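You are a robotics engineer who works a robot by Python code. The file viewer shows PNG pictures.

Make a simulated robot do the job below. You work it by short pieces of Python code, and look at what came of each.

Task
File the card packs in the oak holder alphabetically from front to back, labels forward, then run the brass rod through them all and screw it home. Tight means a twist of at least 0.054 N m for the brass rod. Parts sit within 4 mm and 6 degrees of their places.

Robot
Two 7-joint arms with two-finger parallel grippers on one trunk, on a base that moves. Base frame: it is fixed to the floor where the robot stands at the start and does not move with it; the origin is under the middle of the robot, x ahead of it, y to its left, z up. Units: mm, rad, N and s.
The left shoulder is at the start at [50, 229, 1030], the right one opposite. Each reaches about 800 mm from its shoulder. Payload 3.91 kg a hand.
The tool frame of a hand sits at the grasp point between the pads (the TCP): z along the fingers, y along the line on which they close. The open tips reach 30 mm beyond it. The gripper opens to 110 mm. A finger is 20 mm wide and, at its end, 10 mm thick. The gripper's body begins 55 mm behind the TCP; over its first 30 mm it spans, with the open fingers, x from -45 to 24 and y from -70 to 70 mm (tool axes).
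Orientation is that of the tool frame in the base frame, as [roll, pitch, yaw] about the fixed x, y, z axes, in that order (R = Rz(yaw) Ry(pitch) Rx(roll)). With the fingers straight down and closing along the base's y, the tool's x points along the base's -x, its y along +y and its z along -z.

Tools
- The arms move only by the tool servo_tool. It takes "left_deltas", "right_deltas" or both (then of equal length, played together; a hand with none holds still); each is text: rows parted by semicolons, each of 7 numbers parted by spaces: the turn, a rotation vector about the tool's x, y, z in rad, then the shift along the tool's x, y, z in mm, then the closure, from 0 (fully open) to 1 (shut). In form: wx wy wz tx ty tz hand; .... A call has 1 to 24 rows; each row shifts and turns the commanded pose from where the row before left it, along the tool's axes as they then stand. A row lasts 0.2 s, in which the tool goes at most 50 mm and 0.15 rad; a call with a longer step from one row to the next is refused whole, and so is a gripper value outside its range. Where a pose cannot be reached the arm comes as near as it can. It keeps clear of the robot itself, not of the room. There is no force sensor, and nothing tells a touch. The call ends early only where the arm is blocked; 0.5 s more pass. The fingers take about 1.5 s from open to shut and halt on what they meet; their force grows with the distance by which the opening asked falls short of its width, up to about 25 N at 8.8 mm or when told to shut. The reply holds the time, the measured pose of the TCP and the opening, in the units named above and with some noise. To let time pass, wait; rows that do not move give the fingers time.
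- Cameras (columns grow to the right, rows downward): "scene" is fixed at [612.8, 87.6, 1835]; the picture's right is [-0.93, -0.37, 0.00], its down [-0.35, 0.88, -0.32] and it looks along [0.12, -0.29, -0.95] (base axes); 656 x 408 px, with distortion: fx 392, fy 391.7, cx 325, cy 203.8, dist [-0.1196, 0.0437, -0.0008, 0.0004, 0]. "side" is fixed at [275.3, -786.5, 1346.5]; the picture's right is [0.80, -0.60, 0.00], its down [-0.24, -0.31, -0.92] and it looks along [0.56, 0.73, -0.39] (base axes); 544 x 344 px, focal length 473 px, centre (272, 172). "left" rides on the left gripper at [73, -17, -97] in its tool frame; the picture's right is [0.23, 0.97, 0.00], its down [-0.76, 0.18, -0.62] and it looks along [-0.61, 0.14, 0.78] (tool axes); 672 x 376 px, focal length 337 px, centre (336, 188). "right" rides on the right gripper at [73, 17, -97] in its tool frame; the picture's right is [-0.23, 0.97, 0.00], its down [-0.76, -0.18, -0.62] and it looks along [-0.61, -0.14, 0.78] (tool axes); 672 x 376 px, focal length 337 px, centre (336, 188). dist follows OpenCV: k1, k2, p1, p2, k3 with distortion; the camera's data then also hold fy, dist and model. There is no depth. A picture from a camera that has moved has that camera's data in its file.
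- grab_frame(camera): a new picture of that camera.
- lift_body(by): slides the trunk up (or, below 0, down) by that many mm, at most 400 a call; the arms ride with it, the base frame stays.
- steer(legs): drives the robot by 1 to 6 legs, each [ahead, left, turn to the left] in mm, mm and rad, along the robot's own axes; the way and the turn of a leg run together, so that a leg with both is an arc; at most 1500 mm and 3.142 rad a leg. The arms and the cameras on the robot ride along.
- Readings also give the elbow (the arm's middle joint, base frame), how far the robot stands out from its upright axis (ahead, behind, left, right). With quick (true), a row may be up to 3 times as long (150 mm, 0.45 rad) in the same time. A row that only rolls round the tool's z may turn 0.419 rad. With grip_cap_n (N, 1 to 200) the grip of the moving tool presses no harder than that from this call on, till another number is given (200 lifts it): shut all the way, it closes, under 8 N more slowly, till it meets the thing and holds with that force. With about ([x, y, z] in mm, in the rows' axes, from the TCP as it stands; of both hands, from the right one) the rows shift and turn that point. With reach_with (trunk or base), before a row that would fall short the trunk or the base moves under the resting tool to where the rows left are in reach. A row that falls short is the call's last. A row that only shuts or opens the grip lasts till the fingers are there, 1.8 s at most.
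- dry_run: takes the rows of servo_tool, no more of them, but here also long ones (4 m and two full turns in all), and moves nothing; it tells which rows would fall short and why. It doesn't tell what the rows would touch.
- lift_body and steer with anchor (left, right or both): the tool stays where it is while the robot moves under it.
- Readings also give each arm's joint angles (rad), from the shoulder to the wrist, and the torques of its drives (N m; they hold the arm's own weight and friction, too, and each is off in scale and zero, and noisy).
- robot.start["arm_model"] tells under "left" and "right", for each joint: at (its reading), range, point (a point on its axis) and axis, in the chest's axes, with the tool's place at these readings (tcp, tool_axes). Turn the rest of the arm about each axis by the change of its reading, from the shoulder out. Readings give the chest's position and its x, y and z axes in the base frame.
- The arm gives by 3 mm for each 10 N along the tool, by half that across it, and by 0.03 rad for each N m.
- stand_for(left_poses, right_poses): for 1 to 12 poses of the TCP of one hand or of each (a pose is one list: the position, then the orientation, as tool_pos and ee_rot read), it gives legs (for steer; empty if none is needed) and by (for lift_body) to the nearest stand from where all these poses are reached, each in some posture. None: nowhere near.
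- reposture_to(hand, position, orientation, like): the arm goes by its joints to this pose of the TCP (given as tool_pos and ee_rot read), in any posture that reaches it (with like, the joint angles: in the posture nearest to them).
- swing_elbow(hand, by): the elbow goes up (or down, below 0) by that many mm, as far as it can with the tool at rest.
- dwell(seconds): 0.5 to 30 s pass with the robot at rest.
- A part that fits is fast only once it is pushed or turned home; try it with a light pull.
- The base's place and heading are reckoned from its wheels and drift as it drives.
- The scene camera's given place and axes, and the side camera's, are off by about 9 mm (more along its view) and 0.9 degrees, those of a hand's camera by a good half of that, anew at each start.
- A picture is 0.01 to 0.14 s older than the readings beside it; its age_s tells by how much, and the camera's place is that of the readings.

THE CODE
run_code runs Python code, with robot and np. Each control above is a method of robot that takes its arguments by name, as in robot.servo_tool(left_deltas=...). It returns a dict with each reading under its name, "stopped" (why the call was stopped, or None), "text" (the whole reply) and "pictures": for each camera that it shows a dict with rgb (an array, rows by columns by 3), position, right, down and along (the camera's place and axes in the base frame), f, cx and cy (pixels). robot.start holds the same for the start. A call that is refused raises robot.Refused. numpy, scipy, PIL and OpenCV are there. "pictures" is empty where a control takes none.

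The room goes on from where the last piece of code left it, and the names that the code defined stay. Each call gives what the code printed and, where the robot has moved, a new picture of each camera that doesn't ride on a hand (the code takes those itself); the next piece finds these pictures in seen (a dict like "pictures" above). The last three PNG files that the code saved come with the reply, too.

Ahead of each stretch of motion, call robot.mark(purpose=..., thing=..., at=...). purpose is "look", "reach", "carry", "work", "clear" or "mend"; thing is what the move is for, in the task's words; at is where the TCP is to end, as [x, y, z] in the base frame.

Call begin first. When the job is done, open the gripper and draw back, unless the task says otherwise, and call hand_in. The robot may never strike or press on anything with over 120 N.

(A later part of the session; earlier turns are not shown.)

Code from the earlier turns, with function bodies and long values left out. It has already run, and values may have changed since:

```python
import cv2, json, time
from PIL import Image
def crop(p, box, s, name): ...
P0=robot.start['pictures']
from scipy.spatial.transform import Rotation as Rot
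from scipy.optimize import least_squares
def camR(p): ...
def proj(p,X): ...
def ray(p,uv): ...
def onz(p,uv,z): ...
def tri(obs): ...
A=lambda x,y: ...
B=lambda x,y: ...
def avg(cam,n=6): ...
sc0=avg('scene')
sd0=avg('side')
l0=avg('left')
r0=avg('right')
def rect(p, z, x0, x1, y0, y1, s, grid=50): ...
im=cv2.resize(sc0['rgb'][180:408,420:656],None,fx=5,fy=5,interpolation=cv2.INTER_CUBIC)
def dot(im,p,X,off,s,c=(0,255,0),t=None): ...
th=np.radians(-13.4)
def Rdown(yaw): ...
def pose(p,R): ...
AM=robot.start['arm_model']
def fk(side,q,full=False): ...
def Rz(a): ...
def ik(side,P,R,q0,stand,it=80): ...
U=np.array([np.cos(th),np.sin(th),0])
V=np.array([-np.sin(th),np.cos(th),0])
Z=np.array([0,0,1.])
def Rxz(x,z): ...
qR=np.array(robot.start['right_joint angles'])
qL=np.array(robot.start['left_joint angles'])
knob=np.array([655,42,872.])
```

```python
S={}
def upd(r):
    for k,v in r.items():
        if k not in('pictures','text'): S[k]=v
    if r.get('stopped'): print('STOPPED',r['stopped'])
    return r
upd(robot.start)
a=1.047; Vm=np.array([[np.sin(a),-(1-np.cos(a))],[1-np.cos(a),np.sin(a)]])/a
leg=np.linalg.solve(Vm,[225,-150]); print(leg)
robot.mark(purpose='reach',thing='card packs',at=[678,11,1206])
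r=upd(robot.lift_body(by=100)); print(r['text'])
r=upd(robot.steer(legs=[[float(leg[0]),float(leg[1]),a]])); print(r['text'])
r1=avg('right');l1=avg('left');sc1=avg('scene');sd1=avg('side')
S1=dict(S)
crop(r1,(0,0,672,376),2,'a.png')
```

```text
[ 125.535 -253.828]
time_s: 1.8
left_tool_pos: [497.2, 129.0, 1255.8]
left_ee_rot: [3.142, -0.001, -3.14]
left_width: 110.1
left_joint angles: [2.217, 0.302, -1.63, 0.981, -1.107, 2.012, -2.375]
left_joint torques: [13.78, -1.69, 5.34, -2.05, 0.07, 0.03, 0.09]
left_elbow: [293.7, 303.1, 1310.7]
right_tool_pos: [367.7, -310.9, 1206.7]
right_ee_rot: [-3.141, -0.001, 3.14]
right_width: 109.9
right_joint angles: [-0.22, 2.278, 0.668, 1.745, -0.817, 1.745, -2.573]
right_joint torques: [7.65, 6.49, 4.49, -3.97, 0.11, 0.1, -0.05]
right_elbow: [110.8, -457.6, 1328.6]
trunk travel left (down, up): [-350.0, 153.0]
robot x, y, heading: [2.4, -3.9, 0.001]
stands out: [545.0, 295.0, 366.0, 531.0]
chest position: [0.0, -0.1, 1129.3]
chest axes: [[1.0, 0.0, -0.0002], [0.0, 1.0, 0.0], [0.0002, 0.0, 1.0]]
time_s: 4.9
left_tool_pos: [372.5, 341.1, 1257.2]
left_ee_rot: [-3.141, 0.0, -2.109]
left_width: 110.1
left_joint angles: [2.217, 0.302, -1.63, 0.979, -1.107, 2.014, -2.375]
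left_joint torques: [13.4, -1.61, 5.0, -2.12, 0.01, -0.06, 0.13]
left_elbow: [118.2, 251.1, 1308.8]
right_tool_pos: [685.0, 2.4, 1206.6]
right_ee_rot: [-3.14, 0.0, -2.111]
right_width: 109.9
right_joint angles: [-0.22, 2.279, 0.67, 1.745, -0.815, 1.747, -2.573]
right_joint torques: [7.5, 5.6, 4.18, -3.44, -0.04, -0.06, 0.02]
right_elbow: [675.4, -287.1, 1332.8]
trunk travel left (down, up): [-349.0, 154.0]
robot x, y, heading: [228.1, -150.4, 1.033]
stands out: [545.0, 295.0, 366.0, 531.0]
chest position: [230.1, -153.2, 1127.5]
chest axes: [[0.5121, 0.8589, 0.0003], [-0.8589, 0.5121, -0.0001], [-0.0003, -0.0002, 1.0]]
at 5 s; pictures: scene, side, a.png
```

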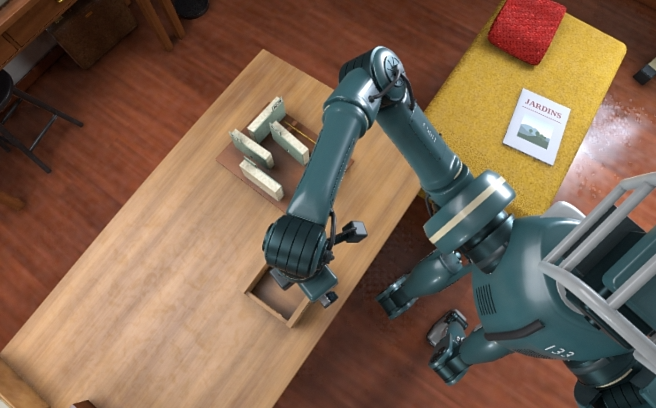

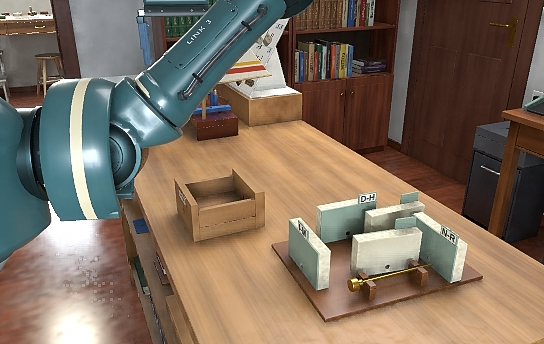

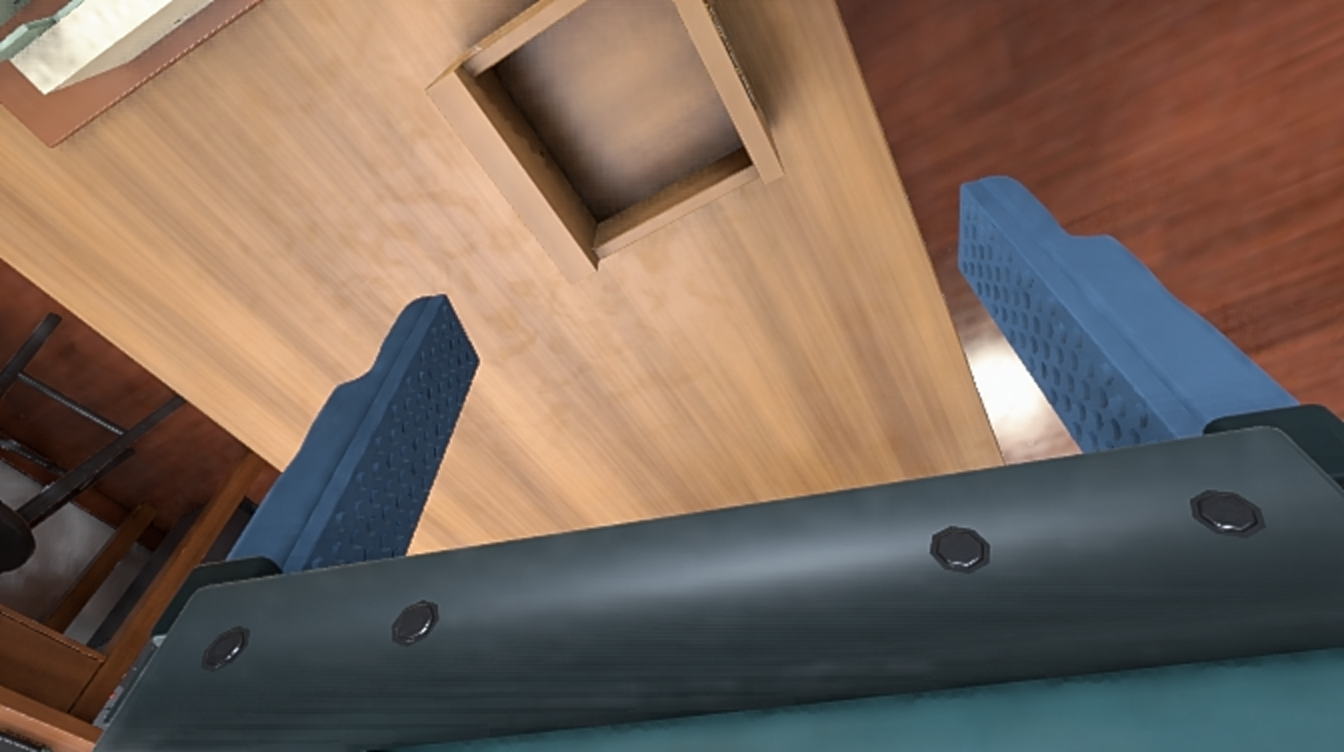

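```python
from scipy.spatial.transform import Slerp
from scipy.ndimage import gaussian_filter1d
def cur(side): return np.array(S[side+'_tool_pos'],float),Rot.from_euler('xyz',S[side+'_ee_rot']).as_matrix()
CMD={'left':None,'right':None}; GR={'left':0.,'right':0.}
def clos(w): return float(np.clip(1-w/110,0,1))
def plan(side,wps,start=None,blend=0.6,ease=1.2,n=None):
    """wps: list of (P,R,closure or None,vmax mm/row). returns poses per row"""
    P,R=start if start is not None else cur(side); g=GR[side]
    ts=[0];Ps=[P];Rs=[R];gs=[g]
    for w in wps:
        Pn=np.array(w[0],float);Rn=w[1] if w[1] is not None else Rs[-1]
        gn=w[2] if len(w)>2 and w[2] is not None else gs[-1]; v=w[3] if len(w)>3 else 40
        d=max(np.linalg.norm(Pn-Ps[-1])/v,Rot.from_matrix(Rn@Rs[-1].T).magnitude()/0.14,0.3)
        ts.append(ts[-1]+d);Ps.append(Pn);Rs.append(Rn);gs.append(gn)
    ts=np.array(ts);T=ts[-1]
    N=int(np.ceil(T+ease)) if n is None else n
    f=np.linspace(0,N,N*20+1); e=max(ease,1e-3)
    vel=np.minimum(1,np.minimum(f,N-f)/e); s=np.r_[0,np.cumsum((vel[1:]+vel[:-1])/2)]; s=s/s[-1]*T
    PP=np.stack([np.interp(s,ts,np.array(Ps)[:,k]) for k in range(3)],1)
    if blend and len(wps)>1:
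        Q=gaussian_filter1d(PP,blend*20,axis=0,mode='nearest')
        w=np.clip(np.minimum(f,N-f)/2.0,0,1)[:,None]; w=w*w*(3-2*w); PP=PP*(1-w)+Q*w
    sl=Slerp(ts,Rot.from_matrix(np.array(Rs)))
    idx=np.arange(1,N+1)*20
    return (P,R),[(PP[i],sl(min(s[i],T)).as_matrix(),float(np.interp(s[i],ts,gs))) for i in idx]
def torows(st,poses):
    P,R=st;rows=[]
    for Pn,Rn,g in poses:
        w=Rot.from_matrix(R.T@Rn).as_rotvec();t=R.T@(Pn-P)
        rows.append(' '.join('%.5f'%x for x in w)+' '+' '.join('%.3f'%x for x in t)+' %.4f'%g);P,R=Pn,Rn
    return rows
def dry(side,wps,**k):
    st,ps=plan(side,wps,**k)
    if len(ps)>24: ps=ps[1::2]+ps[-1:]
    r=robot.dry_run(**{side+'_deltas':'; '.join(torows(st,ps))});print(len(ps),'rows:',r['text']);return r
def report(side,P=None,R=None):
    p,r=cur(side)
    s='t=%.1f %s pos %s w %.1f q %s elbow %s'%(S['time_s'],side,p,S[side+'_width'],np.array(S[side+'_joint angles']),S[side+'_elbow'])
    if P is not None: s+=' | err %s rot %s'%(p-P,Rot.from_matrix(r@R.T).as_rotvec())
    print(s)
def go(side,wps,kw={},**k):
    st,ps=plan(side,wps,**k);rows=torows(st,ps)
    nc=int(np.ceil(len(rows)/24));m=int(np.ceil(len(rows)/nc))
    for i in range(0,len(rows),m):
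        r=upd(robot.servo_tool(**{side+'_deltas':'; '.join(rows[i:i+m])},**kw))
        if r.get('stopped'): print(r['text']);break
    GR[side]=ps[-1][2];CMD[side]=(ps[-1][0],ps[-1][1]);report(side,*CMD[side]);return r
ps=[robot.grab_frame(camera='right')['pictures']['right'] for i in range(6)]
for p in ps: print(p['position'],p['along'],p['right'])
Pl=940*U-20*V+1045*Z
print(Pl)
wps=[(Pl,Rxz(V,-Z))]
dry('right',wps)
```

```text
[ 632.9  -50.8 1305.1] [ 0.433  0.448 -0.782] [-0.719  0.695  0.   ]
[ 632.9  -50.8 1305.1] [ 0.433  0.448 -0.782] [-0.719  0.695  0.   ]
[ 632.9  -50.8 1305.1] [ 0.433  0.448 -0.782] [-0.719  0.695  0.   ]
[ 632.9  -50.8 1305.1] [ 0.433  0.448 -0.782] [-0.719  0.695  0.   ]
[ 632.9  -50.8 1305.1] [ 0.433  0.448 -0.782] [-0.719  0.695  0.   ]
[ 632.9  -50.8 1305.1] [ 0.433  0.448 -0.782] [-0.719  0.695  0.   ]
[ 909.774 -237.299 1045.   ]
22 rows: every row is in reach
at 5 s; pictures: scene, side
```

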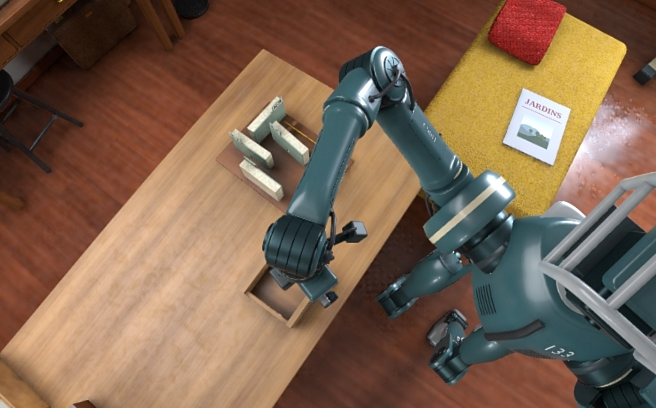

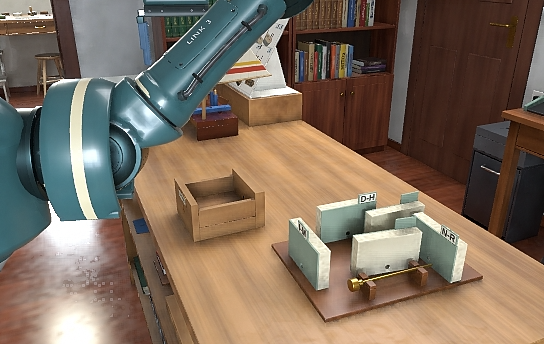

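```python
print(P0['left']['position'],l0['position'],P0['right']['position'],r0['position'])
robot.mark(purpose='reach',thing='card packs with their labels turned away',at=Pl.round().tolist())
r=go('right',wps)
r2=avg('right');S2=dict(S);sc2=avg('scene');sd2=avg('side')
print(r2['position'],r2['along'])
crop(r2,(0,0,672,376),2,'a.png')
```

```text
[ 424.   113.2 1256.1] [ 424.   113.2 1256.1] [ 293.7 -293.6 1203.6] [ 293.7 -293.6 1203.6]
t=9.7 right pos [ 911.3 -237.3 1045.7] w 109.9 q [ 0.48   2.065 -0.672  1.518 -1.129  1.47  -0.654] elbow [664.4, -409.7, 1256.7] | err [ 1.526 -0.001  0.7  ] rot [-0.    -0.001  0.001]
[ 944.3 -169.1 1140.5] [-0.277 -0.558 -0.782]
at 10 s; pictures: scene, side, a.png
```

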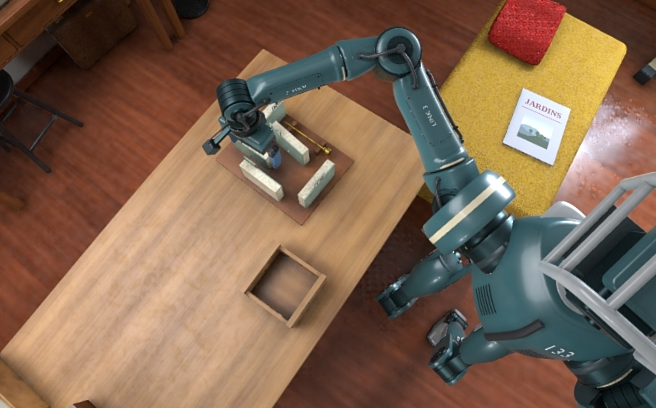

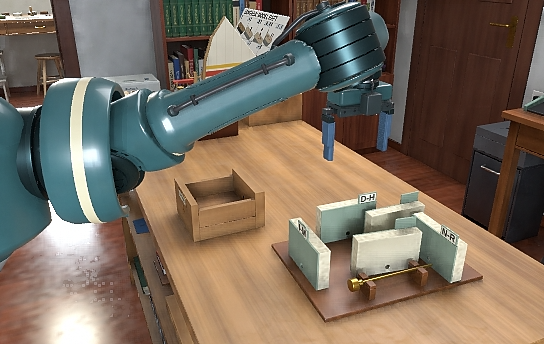

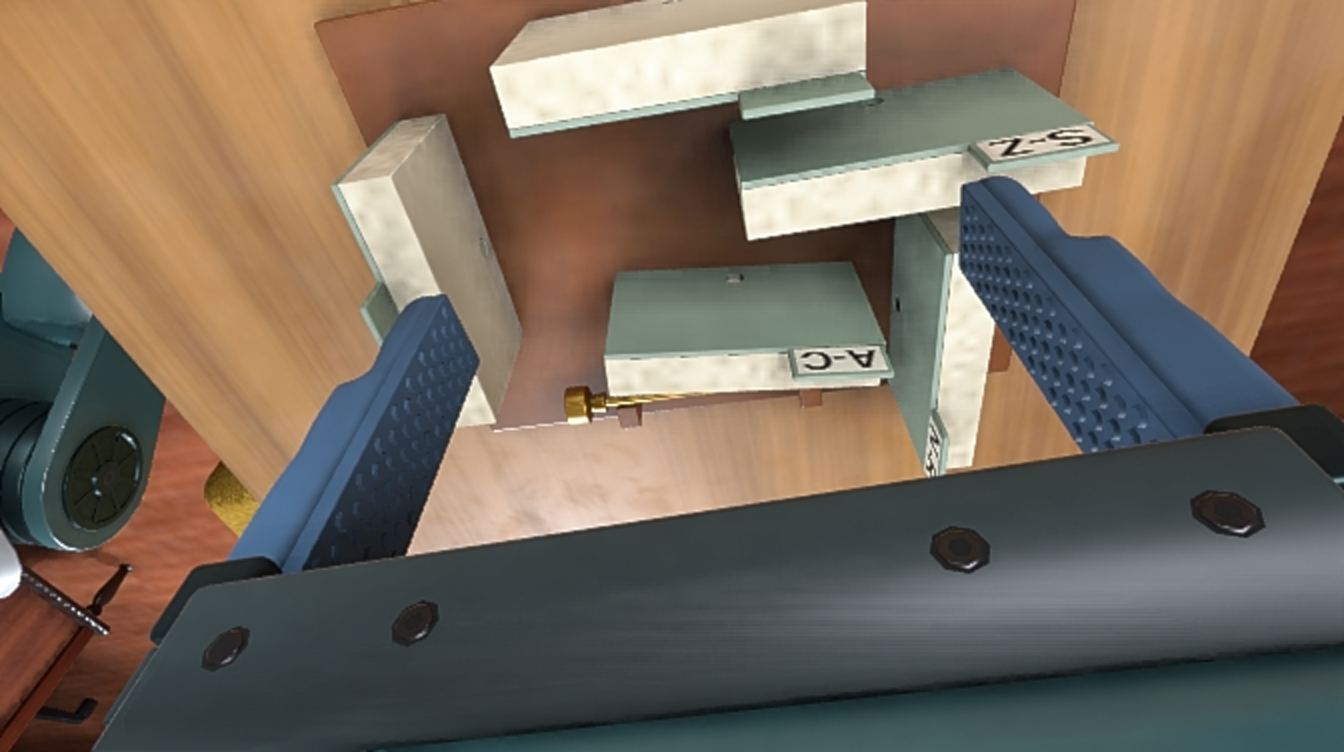

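```python
NOM={'right':(np.array([73,17,-97.]),np.array([[-0.2287,0.9735,0],[-0.760,-0.1786,-0.6245],[-0.608,-0.1428,0.781]])),
     'left':(np.array([73,-17,-97.]),np.array([[0.2287,0.9735,0],[-0.760,0.1786,-0.6245],[-0.608,0.1428,0.781]]))}
for k in NOM:
    u_,s_,vt=np.linalg.svd(NOM[k][1]);NOM[k]=(NOM[k][0],u_@vt)
print(camR(r2)@Rot.from_euler('xyz',S2['right_ee_rot']).as_matrix()); print(NOM['right'][1])
PAR={};PRI={}
def par(n,v,s): PAR[n]=np.array(v,float).reshape(-1).copy();PRI[n]=(PAR[n].copy(),np.ones(len(PAR[n]))*s)
for c in['scene','side']: par(c,np.zeros(6),[12,12,12,.016,.016,.016])
for c in['left','right']: par(c,np.zeros(6),[4,4,4,.008,.008,.008])
par('odo',np.zeros(3),[10,10,.02])
par('zt',[830],30);par('mat',[885,-297,th],[30,30,.2]);par('matd',[312,232,6],[20,20,3])
par('pd',[125,75,21,42,17,2],[5,5,3,3,3,1])  # W,H,T,tabw,tabh,tabt
par('hd',[141,14,120,20,8,86,72,22,38],[10,5,10,8,4,10,10,10,10]) # Wo,tf,L,tb,ts,Hf,Hs,hfloor,hhole
par('holder',[669,38,th],[30,30,.2])
par('fing',[10,30],[2,.5])
TAB={'AC':1,'DH':-1,'IM':0,'NR':-1,'SZ':1}
for n,v in {'AC':(885,-335,th-np.pi/2),'SZ':(972,-283,th-np.pi/2),'DH':(910,-205,th+np.pi/2),'IM':(767,-248,th),'NR':(970,-385,th)}.items(): par(n,v,[30,30,.3])
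VIEW={}
def addview(name,p,cam,St=None,odo=False,cmd=None):
    v=dict(p=p,cam=cam,odo=odo)
    if St is not None:
        Pn,Rn=np.array(St[cam+'_tool_pos'],float),Rot.from_euler('xyz',St[cam+'_ee_rot']).as_matrix()
        Rc=camR(p).T@NOM[cam][1]; Pc=p['position']-Rc@NOM[cam][0]
        v['P']=(Pn+Pc)/2 if cmd is None else (Pn+Pc+cmd)/3; v['R']=Rot.from_matrix(np.array([Rn,Rc])).mean().as_matrix(); v['w']=St[cam+'_width']
        par('v_'+name,np.zeros(6),[.7,.7,.7,.001,.001,.001])
    VIEW[name]=v
def rv(w): return cv2.Rodrigues(np.array(w,float))[0]
def toolpose(name,Q):
    v=VIEW[name];d=Q['v_'+name];P=v['P']+d[:3];R=rv(d[3:])@v['R']
    if v['odo']: o=Q['odo'];P=Rz(o[2])@P+[o[0],o[1],0];R=Rz(o[2])@R
    return P,R
def mount(cam,Q):
    c=Q[cam];return NOM[cam][0]+c[:3],NOM[cam][1]@rv(c[3:]).T
def camof(name,Q=None):
    Q=PAR if Q is None else Q
    v=VIEW[name];p=dict(v['p']);c=Q[v['cam']]
    if 'P' in v:
        P,R=toolpose(name,Q);t,M=mount(v['cam'],Q);p['position']=P+R@t;C=M@R.T
    else:
        p['position']=p['position']+c[:3];u_,s_,vt=np.linalg.svd(camR(p));C=(u_@vt)@rv(c[3:]).T
    p['right'],p['down'],p['along']=C;return p
def frame(o,Q):
    if o=='holder' or o=='mat': q=Q[o];return np.array([q[0],q[1],Q['zt'][0]]),rv([0,0,q[2]])
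    q=Q[o];return np.array([q[0],q[1],Q['zt'][0]+Q['matd'][2]]),rv([0,0,q[2]])
def boxes(o,Q):
    if o=='mat': a,b,h=Q['matd'];return [np.array([[-a/2,-b/2,0],[a/2,b/2,h]])]
    if o=='holder':
        Wo,tf,L,tb,ts,Hf,Hs,hf,hh=Q['hd'];w=Wo/2
        return [np.array(b) for b in ([[0,-w,0],[tf,w,Hf]],[[tf+L,-w,0],[tf+L+tb,w,Hf]],[[tf,w-ts,0],[tf+L,w,Hs]],[[tf,-w,0],[tf+L,-w+ts,Hs]],[[tf,-w+ts,0],[tf+L,w-ts,hf]])]
    W,H,T,tw,tH,tt=Q['pd'];c=TAB[o[:2]]*(W-tw)/2
    return [np.array([[-T/2,-W/2,0],[T/2,W/2,H]]),np.array([[-T/2,c-tw/2,H],[-T/2+tt,c+tw/2,H+tH]])]
def corner(o,bi,code,Q):
    b=boxes(o,Q)[bi];O,R=frame(o,Q)
    i=[int(code[0]=='b'),int(code[1]=='l'),int(code[2]=='t')]
    return O+R@np.array([b[i[k],k] for k in range(3)])
addview('sc0',sc0,'scene');addview('sd0',sd0,'side')
addview('l0',l0,'left',robot.start,odo=True);addview('r1',r1,'right',S1);addview('r2',r2,'right',S2)
h2=lambda x,y:((x+.5)/2-.5,(y+.5)/2-.5)
C8=lambda x,y:(210+(x+.5)/8-.5,85+(y+.5)/8-.5)
D6=lambda x,y:(265+(x+.5)/6-.5,180+(y+.5)/6-.5)
L5=lambda x,y:(140+(x+.5)/5-.5,80+(y+.5)/5-.5)
OBS=[]
def ob(view,f,lst):
    for o,bi,code,x,y in lst: OBS.append((view,o,bi,code,np.array(f(x,y))))
ob('r2',h2,[('AC',0,'frt',605,355),('AC',0,'brt',608,396),('AC',0,'frb',616,271),('AC',0,'flb',852,262),('AC',0,'flt',886,345),('AC',0,'blt',880,385),('AC',1,'blt',893,376),('AC',1,'brt',792,379),
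('SZ',0,'frt',741,187),('SZ',0,'brt',748,240),('SZ',0,'frb',730,123),('SZ',0,'flb',1013,68),('SZ',0,'blt',1081,185),('SZ',0,'flt',1087,120),('SZ',1,'flt',1118,143),('SZ',1,'frt',988,165),
('DH',0,'blt',490,68),('DH',0,'flt',511,138),('DH',0,'blb',527,20),('DH',0,'brt',866,2),('DH',1,'frt',875,100),('DH',1,'flt',745,120),
('IM',0,'flt',332,186),('IM',0,'blt',392,177),('IM',0,'blb',444,114),('IM',0,'flb',398,121),('IM',0,'brb',521,329),('IM',0,'brt',495,423),
('NR',0,'flt',946,253),('NR',0,'flb',894,217),('NR',0,'brt',973,466),('mat',0,'flt',314,24),('mat',0,'frt',494,431),('mat',0,'brt',1008,371)])
ob('r1',h2,[('holder',1,'brt',427,90),('holder',1,'frt',456,67),('holder',1,'flt',599,268),('holder',1,'blt',574,282),('holder',0,'flt',782,177),('holder',0,'blt',765,184),('holder',4,'brt',494,66),('holder',4,'blt',598,222),('holder',4,'flt',745,147),('holder',4,'flt',745,147),('mat',0,'blt',50,148),('DH',0,'brt',46,95),('holder',2,'brt',593,249),('holder',2,'frt',752,164)])
ob('sc0',C8,[('mat',0,'flt',733,1122),('mat',0,'frt',1155,607),('mat',0,'blt',47,597),('mat',0,'brt',472,135),('IM',0,'blt',702,878),('IM',0,'flt',758,918),('IM',0,'frt',1000,637),('IM',0,'brt',942,593),('IM',0,'flb',768,985),
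('DH',0,'brt',233,645),('DH',0,'blt',525,860),('DH',0,'flt',574,808),('DH',0,'blb',550,930),('AC',0,'frt',738,563),('AC',0,'brt',787,512),('AC',0,'frb',752,648),('AC',0,'blt',527,285),('SZ',0,'frt',443,600),('SZ',0,'brt',487,543),('SZ',0,'blt',203,350),('NR',0,'blt',298,343),('NR',0,'flt',350,378),('NR',0,'brt',537,92),('NR',0,'frb',608,233)])
ob('sc0',A,[('holder',0,'frt',632,983),('holder',0,'flt',460,1240),('holder',0,'blt',430,1220),('holder',1,'flt',222,1065),('holder',1,'frt',400,822),('holder',4,'brt',403,860),('holder',4,'blt',258,1058)])
ob('sd0',D6,[('mat',0,'flt',40,388),('mat',0,'frt',362,835),('mat',0,'frb',362,853),('mat',0,'brt',1308,574),('IM',0,'flt',143,237),('IM',0,'blt',210,227),('IM',0,'frt',320,440),('IM',0,'brt',396,427),('IM',0,'frb',308,662),('IM',0,'brb',383,648),('DH',0,'blt',308,160),('DH',0,'flt',338,190),('DH',1,'frt',670,72),('AC',0,'brt',560,368),('AC',0,'frt',523,332),('AC',0,'blt',944,312),('SZ',0,'brt',638,222),('SZ',0,'blt',960,152),('SZ',1,'flt',920,68),('NR',0,'frb',1110,617),('NR',0,'brt',1215,382),('NR',0,'blt',945,192)])
ob('sd0',B,[('holder',0,'frt',133,215),('holder',0,'flt',58,118),('holder',1,'flt',290,76),('holder',1,'frt',381,170),('holder',1,'brt',419,167),('holder',1,'brb',419,303),('holder',0,'frb',137,367),('holder',3,'frt',160,243)])
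ob('l0',L5,[('holder',0,'frb',288,103),('holder',0,'flb',783,311),('holder',0,'flt',752,477),('holder',0,'frt',218,268),('holder',0,'blt',735,514),('holder',1,'frt',85,645),('holder',4,'brt',193,538),('holder',4,'blt',585,665)])
FOB=[('right',110,h2(445,294),1,-1),('right',110,h2(479,361),-1,-1),('right',110,h2(961,185),1,1),('right',110,h2(959,268),-1,1),
     ('left',110,(189,79),1,-1),('left',110,(190,121),-1,-1),('left',110,(457,139),1,1),('left',110,(440,172),-1,1)]
def toolcam(cam,Q):
    t,M=mount(cam,Q);return dict(position=t,right=M[0],down=M[1],along=M[2],f=337.3,cx=336.,cy=188.)
OFF=0.5 # pixel index -> continuous coordinate
def res_pts(Q):
    cams={n:camof(n,Q) for n in set(o[0] for o in OBS)}
    r=[(proj(cams[v],corner(o,bi,c,Q))[0]-uv-OFF)/0.7 for v,o,bi,c,uv in OBS]
    r+=[(proj(toolcam(c,Q),[sx*Q['fing'][0],sy*w/2,Q['fing'][1]])[0]-uv-OFF)/1.0 for c,w,uv,sx,sy in FOB]
    return np.concatenate(r)
def solve(fn,names=None,loss='soft_l1',nfev=15):
    names=list(PAR) if names is None else names
    x0=np.concatenate([(PAR[n]-PRI[n][0])/PRI[n][1] for n in names])
    def un(x):
        Q=dict(PAR);i=0
        for n in names: k=len(PAR[n]);Q[n]=PRI[n][0]+PRI[n][1]*x[i:i+k];i+=k
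        return Q
    def F(x):
        r=fn(un(x)); r=r*np.sqrt(2/(np.sqrt(1+r*r)+1)) if loss=='soft_l1' else np.sign(r)*np.sqrt(np.log1p(r*r))
        return np.r_[r,x]
    s=least_squares(F,x0,max_nfev=nfev);PAR.update(un(s.x))
    sd_=np.sqrt(np.diag(np.linalg.inv(s.jac.T@s.jac)));i=0;SD={}
    for n in names: k=len(PAR[n]);SD[n]=sd_[i:i+k]*PRI[n][1];i+=k
    return SD
t0=time.time();SD=solve(res_pts);print(time.time()-t0)
for n in PAR: print(n,PAR[n],'+-',SD[n])
r=res_pts(PAR).reshape(-1,2);print(np.sqrt((r**2).mean()))
for o,e in zip(OBS+FOB,r):
    if np.abs(e).max()>1.8: print(o[:4],e)
```

```text
[[-0.226  0.974  0.   ]
 [-0.762 -0.177 -0.623]
 [-0.607 -0.141  0.782]]
[[-0.229  0.973 -0.   ]
 [-0.76  -0.179 -0.625]
 [-0.608 -0.143  0.781]]
19.154939889907837
scene [ 7.205 -8.279  4.482  0.008 -0.002 -0.025] +- [5.938 5.964 4.626 0.006 0.006 0.004]
side [-8.611 -9.13  -6.985  0.     0.006 -0.023] +- [4.808 3.886 3.731 0.003 0.004 0.004]
left [-4.526  3.467  2.453 -0.007 -0.003 -0.006] +- [0.739 0.964 0.839 0.005 0.006 0.004]
right [ 0.616 -4.384 -1.155  0.005  0.011  0.003] +- [0.499 0.517 0.729 0.002 0.002 0.003]
odo [ 1.042 -1.254 -0.027] +- [2.901 5.091 0.007]
zt [818.49] +- [2.221]
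mat [ 891.207 -312.982   -0.307] +- [0.875 1.114 0.004]
matd [318.327 238.572   6.281] +- [1.745 1.362 1.111]
pd [124.414  75.185  23.577  42.145  19.526   2.261] +- [0.686 0.632 0.283 0.463 0.642 0.645]
hd [144.979  14.833 120.49   21.336  10.37   83.431  70.051  30.984  38.   ] +- [ 0.872  0.774  0.877  0.845  0.557  1.12   1.657  1.693 10.   ]
holder [681.68   34.244  -0.256] +- [1.078 1.098 0.005]
fing [ 9.226 29.973] +- [0.189 0.492]
AC [ 883.977 -348.523   -1.985] +- [0.868 1.254 0.006]
SZ [ 973.937 -295.753   -1.844] +- [0.893 1.147 0.005]
DH [ 913.484 -221.608    1.262] +- [0.692 0.801 0.005]
IM [ 771.992 -261.636   -0.312] +- [0.896 0.859 0.006]
NR [ 971.758 -394.026   -0.302] +- [1.086 1.615 0.007]
v_l0 [ 0.005 -0.006  0.031  0.    -0.    -0.   ] +- [0.698 0.699 0.684 0.001 0.001 0.001]
v_r1 [-0.097 -0.567 -0.086 -0.     0.     0.   ] +- [0.677 0.661 0.655 0.001 0.001 0.001]
v_r2 [ 0.08   0.679  0.07  -0.     0.    -0.   ] +- [0.681 0.661 0.66  0.001 0.001 0.001]
1.9587629350326765
('r2', 'AC', 1, 'blt') [ 1.887 -0.197]
('r2', 'AC', 1, 'brt') [1.866 0.247]
('r2', 'SZ', 0, 'flb') [-2.615 -0.342]
('r2', 'SZ', 0, 'flt') [3.639 1.752]
('r2', 'SZ', 1, 'flt') [ 2.001 -1.066]
('r2', 'IM', 0, 'brb') [1.561 3.731]
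('r2', 'NR', 0, 'flt') [-0.51   2.451]
('r2', 'NR', 0, 'flb') [  2.242 -24.368]
('r1', 'holder', 1, 'frt') [0.421 2.839]
('r1', 'holder', 0, 'flt') [ 0.447 -1.947]
('r1', 'holder', 0, 'blt') [-3.096  1.181]
('r1', 'holder', 4, 'brt') [-3.6   -1.037]
('r1', 'holder', 4, 'flt') [ 1.211 -3.493]
('r1', 'holder', 4, 'flt') [ 1.211 -3.493]
('sc0', 'holder', 0, 'flt') [-2.006 -0.574]
('sd0', 'holder', 0, 'frt') [-1.67   2.956]
('l0', 'holder', 0, 'frt') [-11.468  -2.896]
at 10 s; pictures: none, as the robot has not moved
```

```python
OBS=[o for o in OBS if not((o[0]=='r2' and o[1]=='NR' and o[3]=='flb') or (o[0]=='l0' and o[3]=='frt'))]
crop(r1,(200,0,410,150),6,'a.png')
crop(sd0,(165,160,275,250),10,'b.png')
crop(sc0,(235,235,335,335),10,'c.png')
```

```text
at 10 s; pictures: a.png, b.png, c.png
```

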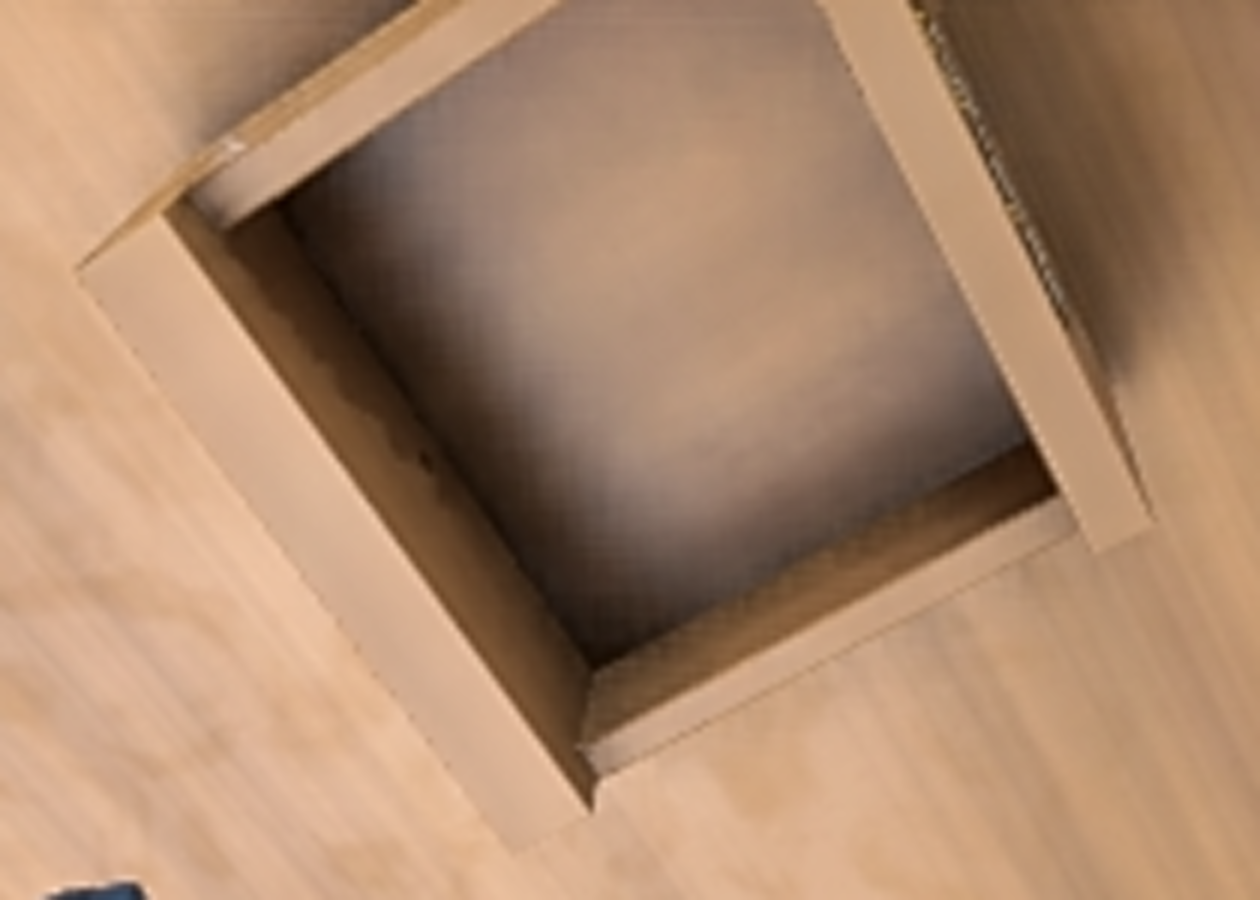

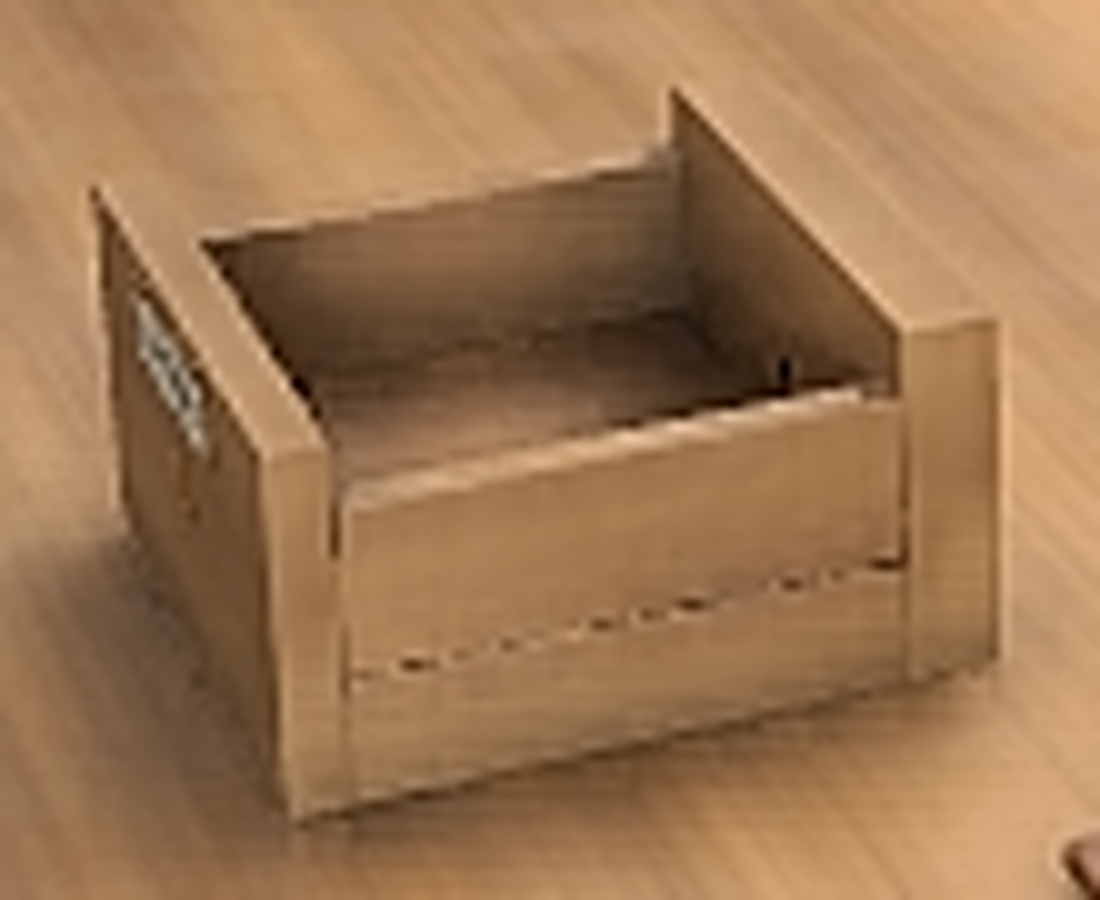

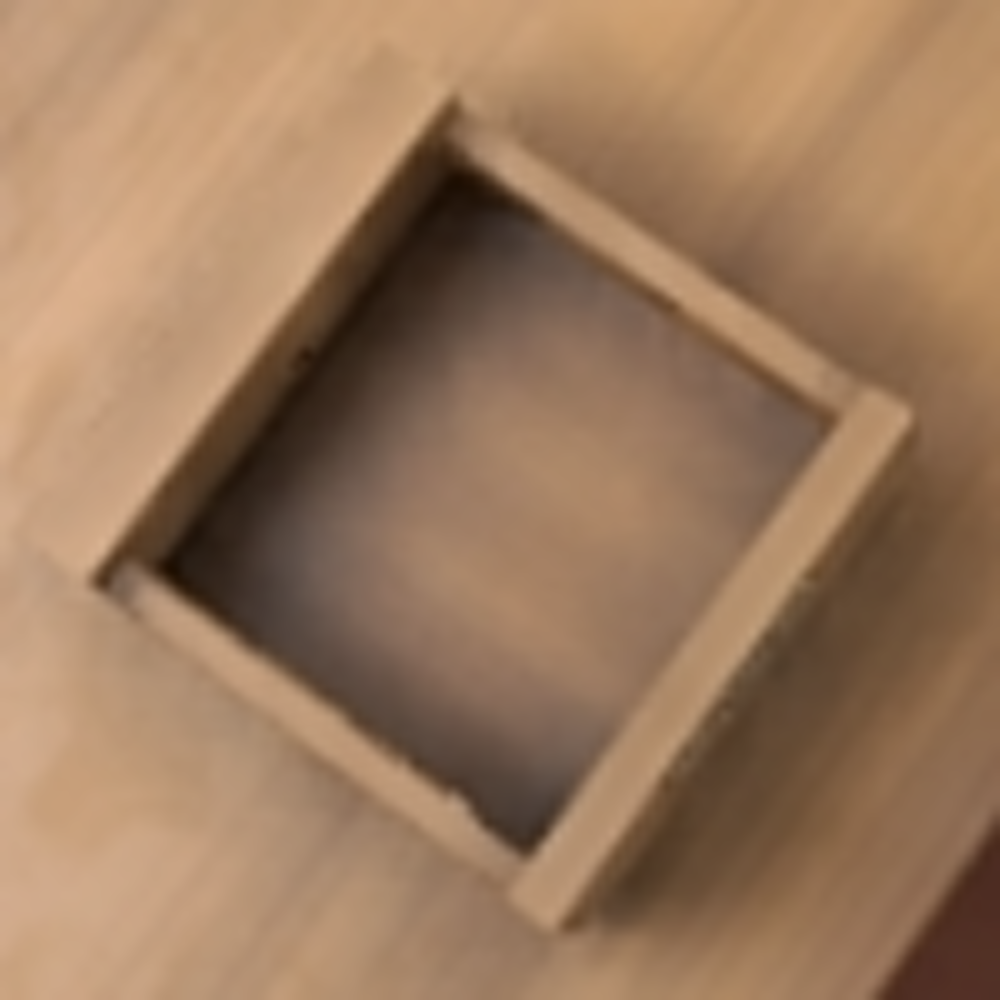

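```python
from scipy.ndimage import map_coordinates
def frame(o,Q,view=None):
    q=Q[o]
    if o=='holder' or o=='mat': return np.array([q[0],q[1],Q['zt'][0]]),rv([0,0,q[2]])
    if o.endswith('_f'):
        O,R=frame('holder',Q);return O+R@np.array([q[0],q[1],Q['hd'][7]]),R@rv([0,0,q[2]])
    if o.endswith('_h'):
        P,R=toolpose(view,Q);return P+R@q[:3],R@rv(q[3:])@RH
    return np.array([q[0],q[1],Q['zt'][0]+Q['matd'][2]]),rv([0,0,q[2]])
RH=np.array([[0,1,0],[1,0,0],[0,0,-1.]]) # pack axes (a,b,z) in tool axes: a=+y, b=+x
def eboxes(o,Q):
    b=boxes(o,Q)
    if o in('mat','holder'): return b
    tt=Q['pd'][5];w=b[0].copy();g=b[0].copy();w[0,0]+=tt;g[1,0]=w[0,0]
    return [w,g,b[1]]
EDG=[]
for ax in range(3):
    o1,o2=[k for k in range(3) if k!=ax]
    for i in(0,1):
        for j in(0,1): EDG.append((ax,o1,i,o2,j))
def hit(C,X,O,R,b,eps=0.25):
    c=(C-O)@R;x=(X-O)@R;d=x-c;d[np.abs(d)<1e-9]=1e-9
    t1=(b[0]+eps-c)/d;t2=(b[1]-eps-c)/d
    tn=np.minimum(t1,t2).max(1);tf=np.maximum(t1,t2).min(1)
    return (tn<tf)&(tn<1)&(tf>0)
BODY={'right':np.array([(0,376),(45,368),(75,310),(95,278),(140,276),(600,208),(672,195),(672,376)]),'left':np.array([(0,176),(50,180),(590,276),(672,350),(672,376),(0,376)])}
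def samples(name,step=4):
    Q=PAR;v=VIEW[name];p=camof(name);C=p['position'];objs=v['objs'];occ=[]
    for o in objs+v.get('occ',[]):
        O,R=frame(o,Q,name);occ+=[(O,R,b) for b in eboxes(o,Q)]
    if 'P' in v:
        P,R=toolpose(name,Q);w=v['w']/2
        for s in(1,-1):
            for y0,y1,z0,z1,xx in[(w-1.5,w+12,5,32,12),(w-1.5,w+20,-60,8,13),(w-8,w+30,-60,-38,20)]:
                occ.append((P,R,np.array([[-xx,min(s*y0,s*y1),z0],[xx,max(s*y0,s*y1),z1]])))
    out=[];H_,W_=p['rgb'].shape[:2]
    for o in objs:
        O,R=frame(o,Q,name);c=(C-O)@R
        for bi,b in enumerate(eboxes(o,Q)):
            for ax,o1,i,o2,j in EDG:
                f1=(c[o1]-b[i,o1])*(2*i-1)>0;f2=(c[o2]-b[j,o2])*(2*j-1)>0
                use=True
                if o=='holder' and bi==4:
                    if not(o2==2 and j==1): continue
                elif o=='holder' and bi in(2,3) and ax!=0:
                    if not(ax==1 and j==1): continue
                    use=False
                elif not(f1 or f2): continue
                if o not in('mat','holder'):
                    if bi>0 and f1 and f2: continue
                    if bi==1 and o1==0 and i==1: continue
                    if bi==2:
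                        if o2==2 and j==0: continue
                        use=False
                if o=='mat' and not(o2==2 and j==1): continue
                if o=='mat' and f1 and f2: use=False
                fr=np.zeros((2,3));fr[:,o1]=i;fr[:,o2]=j;fr[1,ax]=1
                E=O+(b[0]+fr*(b[1]-b[0]))@R.T
                if ((E-C)@p['along']).min()<15: continue
                e=proj(p,E);n=int(min(np.linalg.norm(e[1]-e[0]),900))
                if n<3: continue
                t=(np.arange(n)+.5)/n;F=fr[0]+t[:,None]*(fr[1]-fr[0]);X=O+(b[0]+F*(b[1]-b[0]))@R.T
                vis=np.ones(n,bool)
                for oc in occ: vis&=~hit(C,X,*oc)
                uv=proj(p,X)-OFF;vis&=(uv[:,0]>5)&(uv[:,0]<W_-6)&(uv[:,1]>5)&(uv[:,1]<H_-6)
                if 'P' in v:
                    m=np.zeros((H_,W_),np.uint8);cv2.fillPoly(m,[BODY[v['cam']]],1)
                    ui=np.clip(uv.round().astype(int),0,[W_-1,H_-1]);vis&=m[ui[:,1],ui[:,0]]==0
                tg=np.gradient(uv,axis=0);tg/=np.linalg.norm(tg,axis=1)[:,None]+1e-9
                if vis.any(): out.append(dict(o=o,bi=bi,F=F[vis],X=X[vis],uv=uv[vis],tg=tg[vis],use=use,k=np.arange(n)[vis],id=(ax,i,j)))
    return out
from scipy.spatial import cKDTree
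def measure(name,rng=3.0,step=4,thr=5):
    sm=samples(name);im=VIEW[name]['p']['rgb'].astype(float);M=[]
    for k,s in enumerate(sm):
        if not s['use']: continue
        oth=[t for j,t in enumerate(sm) if j!=k];sel=s['k']%step==step//2
        if not sel.any(): continue
        uv=s['uv'][sel];tg=s['tg'][sel];F=s['F'][sel];nr=np.stack([-tg[:,1],tg[:,0]],1)
        ou=np.vstack([t['uv'] for t in oth]);oX=np.vstack([t['X'] for t in oth]);ot=np.vstack([t['tg'] for t in oth])
        d,ii=cKDTree(ou).query(uv)
        ok=d>2.6
        ds=np.arange(-rng-.5,rng+.51,.25)
        g=uv[:,None,None,:]+nr[:,None,None,:]*ds[None,:,None,None]+tg[:,None,None,:]*np.arange(-2,2.1,1)[None,None,:,None]
        pr=np.stack([map_coordinates(im[...,c],[g[...,1],g[...,0]],order=1,mode='nearest').mean(2) for c in range(3)],-1)
        gr=np.linalg.norm(pr[:,4:]-pr[:,:-4],axis=-1)/np.sqrt(3);dd=ds[2:-2];gr=gaussian_filter1d(gr,1.2,axis=1)
        for a in range(len(uv)):
            if not ok[a]: continue
            lim=min(rng,max(1.5,d[a]/2));w=gr[a]*(np.abs(dd)<=lim);j=w.argmax()
            if j==0 or j==len(dd)-1 or gr[a,j]<thr or gr[a,j-1]>gr[a,j] or gr[a,j+1]>gr[a,j]: continue
            y0,y1,y2=gr[a,j-1:j+2];x=dd[j]+.25*.5*(y0-y2)/(y0-2*y1+y2-1e-9)
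            M.append((s['o'],s['bi'],F[a],uv[a]+nr[a]*x,nr[a],min(1,gr[a,j]/15),s['id']))
    G={}
    for m in M: G.setdefault((m[0],m[1]),[]).append(m)
    VIEW[name]['M']={k:tuple(np.array([m[i] for m in g]) for i in(2,3,4,5,6)) for k,g in G.items()}
def res_view(name,Q):
    v=VIEW[name];p=camof(name,Q);X=[];UV=[];N=[];Wt=[];fc={}
    for (o,bi),(F,uv,nr,w,_) in v['M'].items():
        if o not in fc: fc[o]=(frame(o,Q,name),eboxes(o,Q))
        (O,R),bs=fc[o];b=bs[bi];X.append(O+(b[0]+F*(b[1]-b[0]))@R.T);UV.append(uv);N.append(nr);Wt.append(w)
    if not X: return np.zeros(0)
    return ((proj(p,np.vstack(X))-OFF-np.vstack(UV))*np.vstack(N)).sum(1)*np.concatenate(Wt)/0.5
def res_f(Q): return np.concatenate([(proj(toolcam(c,Q),[sx*Q['fing'][0],sy*w/2,Q['fing'][1]])[0]-uv-OFF)/0.7 for c,w,uv,sx,sy in FOB])
def refine(views,names=None,rngs=(3,2,1.5),nfev=5):
    for g in rngs:
        for n in views: measure(n,g)
        SD=solve(lambda Q:np.concatenate([res_view(n,Q) for n in views]+[res_f(Q)]),names,loss='cauchy',nfev=nfev)
    for n in views: r=res_view(n,PAR);print(n,len(r),'med px %.2f'%(np.median(np.abs(r))*.5),end='; ')
    print();return SD
def overlay(name,box=None,s=2,fn='a.png',pts=True):
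    p=VIEW[name]['p'];H_,W_=p['rgb'].shape[:2];box=box or(0,0,W_,H_);x0,y0,x1,y1=box
    im=cv2.resize(p['rgb'][y0:y1,x0:x1],None,fx=s,fy=s,interpolation=cv2.INTER_CUBIC)
    def put(uv,c):
        for a in ((uv-[x0,y0]+.5)*s-.5).round().astype(int):
            if 0<=a[0]<im.shape[1] and 0<=a[1]<im.shape[0]: im[a[1]:a[1]+1+(s>2),a[0]:a[0]+1+(s>2)]=c
    for t in samples(name): put(t['uv'][::1 if s>2 else 1],(255,0,0))
    if pts:
        for m in VIEW[name].get('M',{}).values(): put(m[1],(0,0,255))
    Image.fromarray(im).save(fn)
ALL=['mat','holder','AC','DH','IM','NR','SZ']
for n in VIEW: VIEW[n]['objs']=list(ALL)
VIEW['l0']['objs']=['holder']
PAR['hd'][4]=8.5;PAR['hd'][7]=28
t0=time.time();SD=refine(list(VIEW));print(time.time()-t0)
for n in PAR: print(n,PAR[n],'+-',SD[n])
overlay('r2',(150,0,580,250),3,'a.png');overlay('r1',(200,0,410,150),6,'b.png');overlay('sd0',(160,150,500,330),4,'c.png')
```

```text
sc0 200 med px 0.10; sd0 263 med px 0.14; l0 133 med px 0.07; r1 282 med px 0.08; r2 516 med px 0.08; 
13.820249319076538
scene [  5.452 -14.328   7.334   0.014  -0.002  -0.021] +- [3.036 3.241 3.027 0.003 0.003 0.003]
side [-7.212 -6.311 -6.706 -0.003  0.005 -0.023] +- [3.377 2.449 2.148 0.002 0.002 0.003]
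left [-5.002  5.38   2.154  0.004  0.001 -0.003] +- [0.432 0.653 0.681 0.003 0.003 0.003]
right [ 1.218 -4.602 -0.913  0.004  0.009  0.002] +- [0.381 0.355 0.658 0.001 0.001 0.003]
odo [ 2.092  3.272 -0.027] +- [1.703 3.528 0.005]
zt [818.285] +- [1.653]
mat [ 890.979 -312.677   -0.31 ] +- [0.775 1.133 0.003]
matd [318.602 236.675   7.009] +- [1.104 1.605 0.622]
pd [124.804  74.842  23.996  42.     17.      3.155] +- [0.433 0.309 0.103 3.    3.    0.068]
hd [145.899  13.689 124.176  22.104   9.017  84.279  69.176  29.835  38.   ] +- [ 0.58   0.148  0.441  0.213  0.157  0.554  0.845  0.637 10.   ]
holder [680.284  34.621  -0.256] +- [0.713 0.863 0.003]
fing [ 9.006 29.979] +- [0.16  0.492]
AC [ 884.358 -348.348   -1.981] +- [0.775 0.997 0.004]
SZ [ 974.356 -294.953   -1.854] +- [0.816 0.994 0.003]
DH [ 913.971 -221.224    1.267] +- [0.643 0.734 0.003]
IM [ 772.08  -261.533   -0.308] +- [0.682 0.707 0.003]
NR [ 971.968 -393.057   -0.308] +- [0.919 1.265 0.003]
v_l0 [ 0.01   0.016 -0.194 -0.     0.    -0.   ] +- [0.698 0.698 0.637 0.001 0.001 0.001]
v_r1 [-0.099 -0.612  0.089 -0.     0.     0.   ] +- [0.663 0.628 0.567 0.001 0.001 0.001]
v_r2 [ 0.078  0.711  0.109  0.     0.    -0.   ] +- [0.668 0.631 0.592 0.001 0.001 0.001]
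at 10 s; pictures: a.png, b.png, c.png
```

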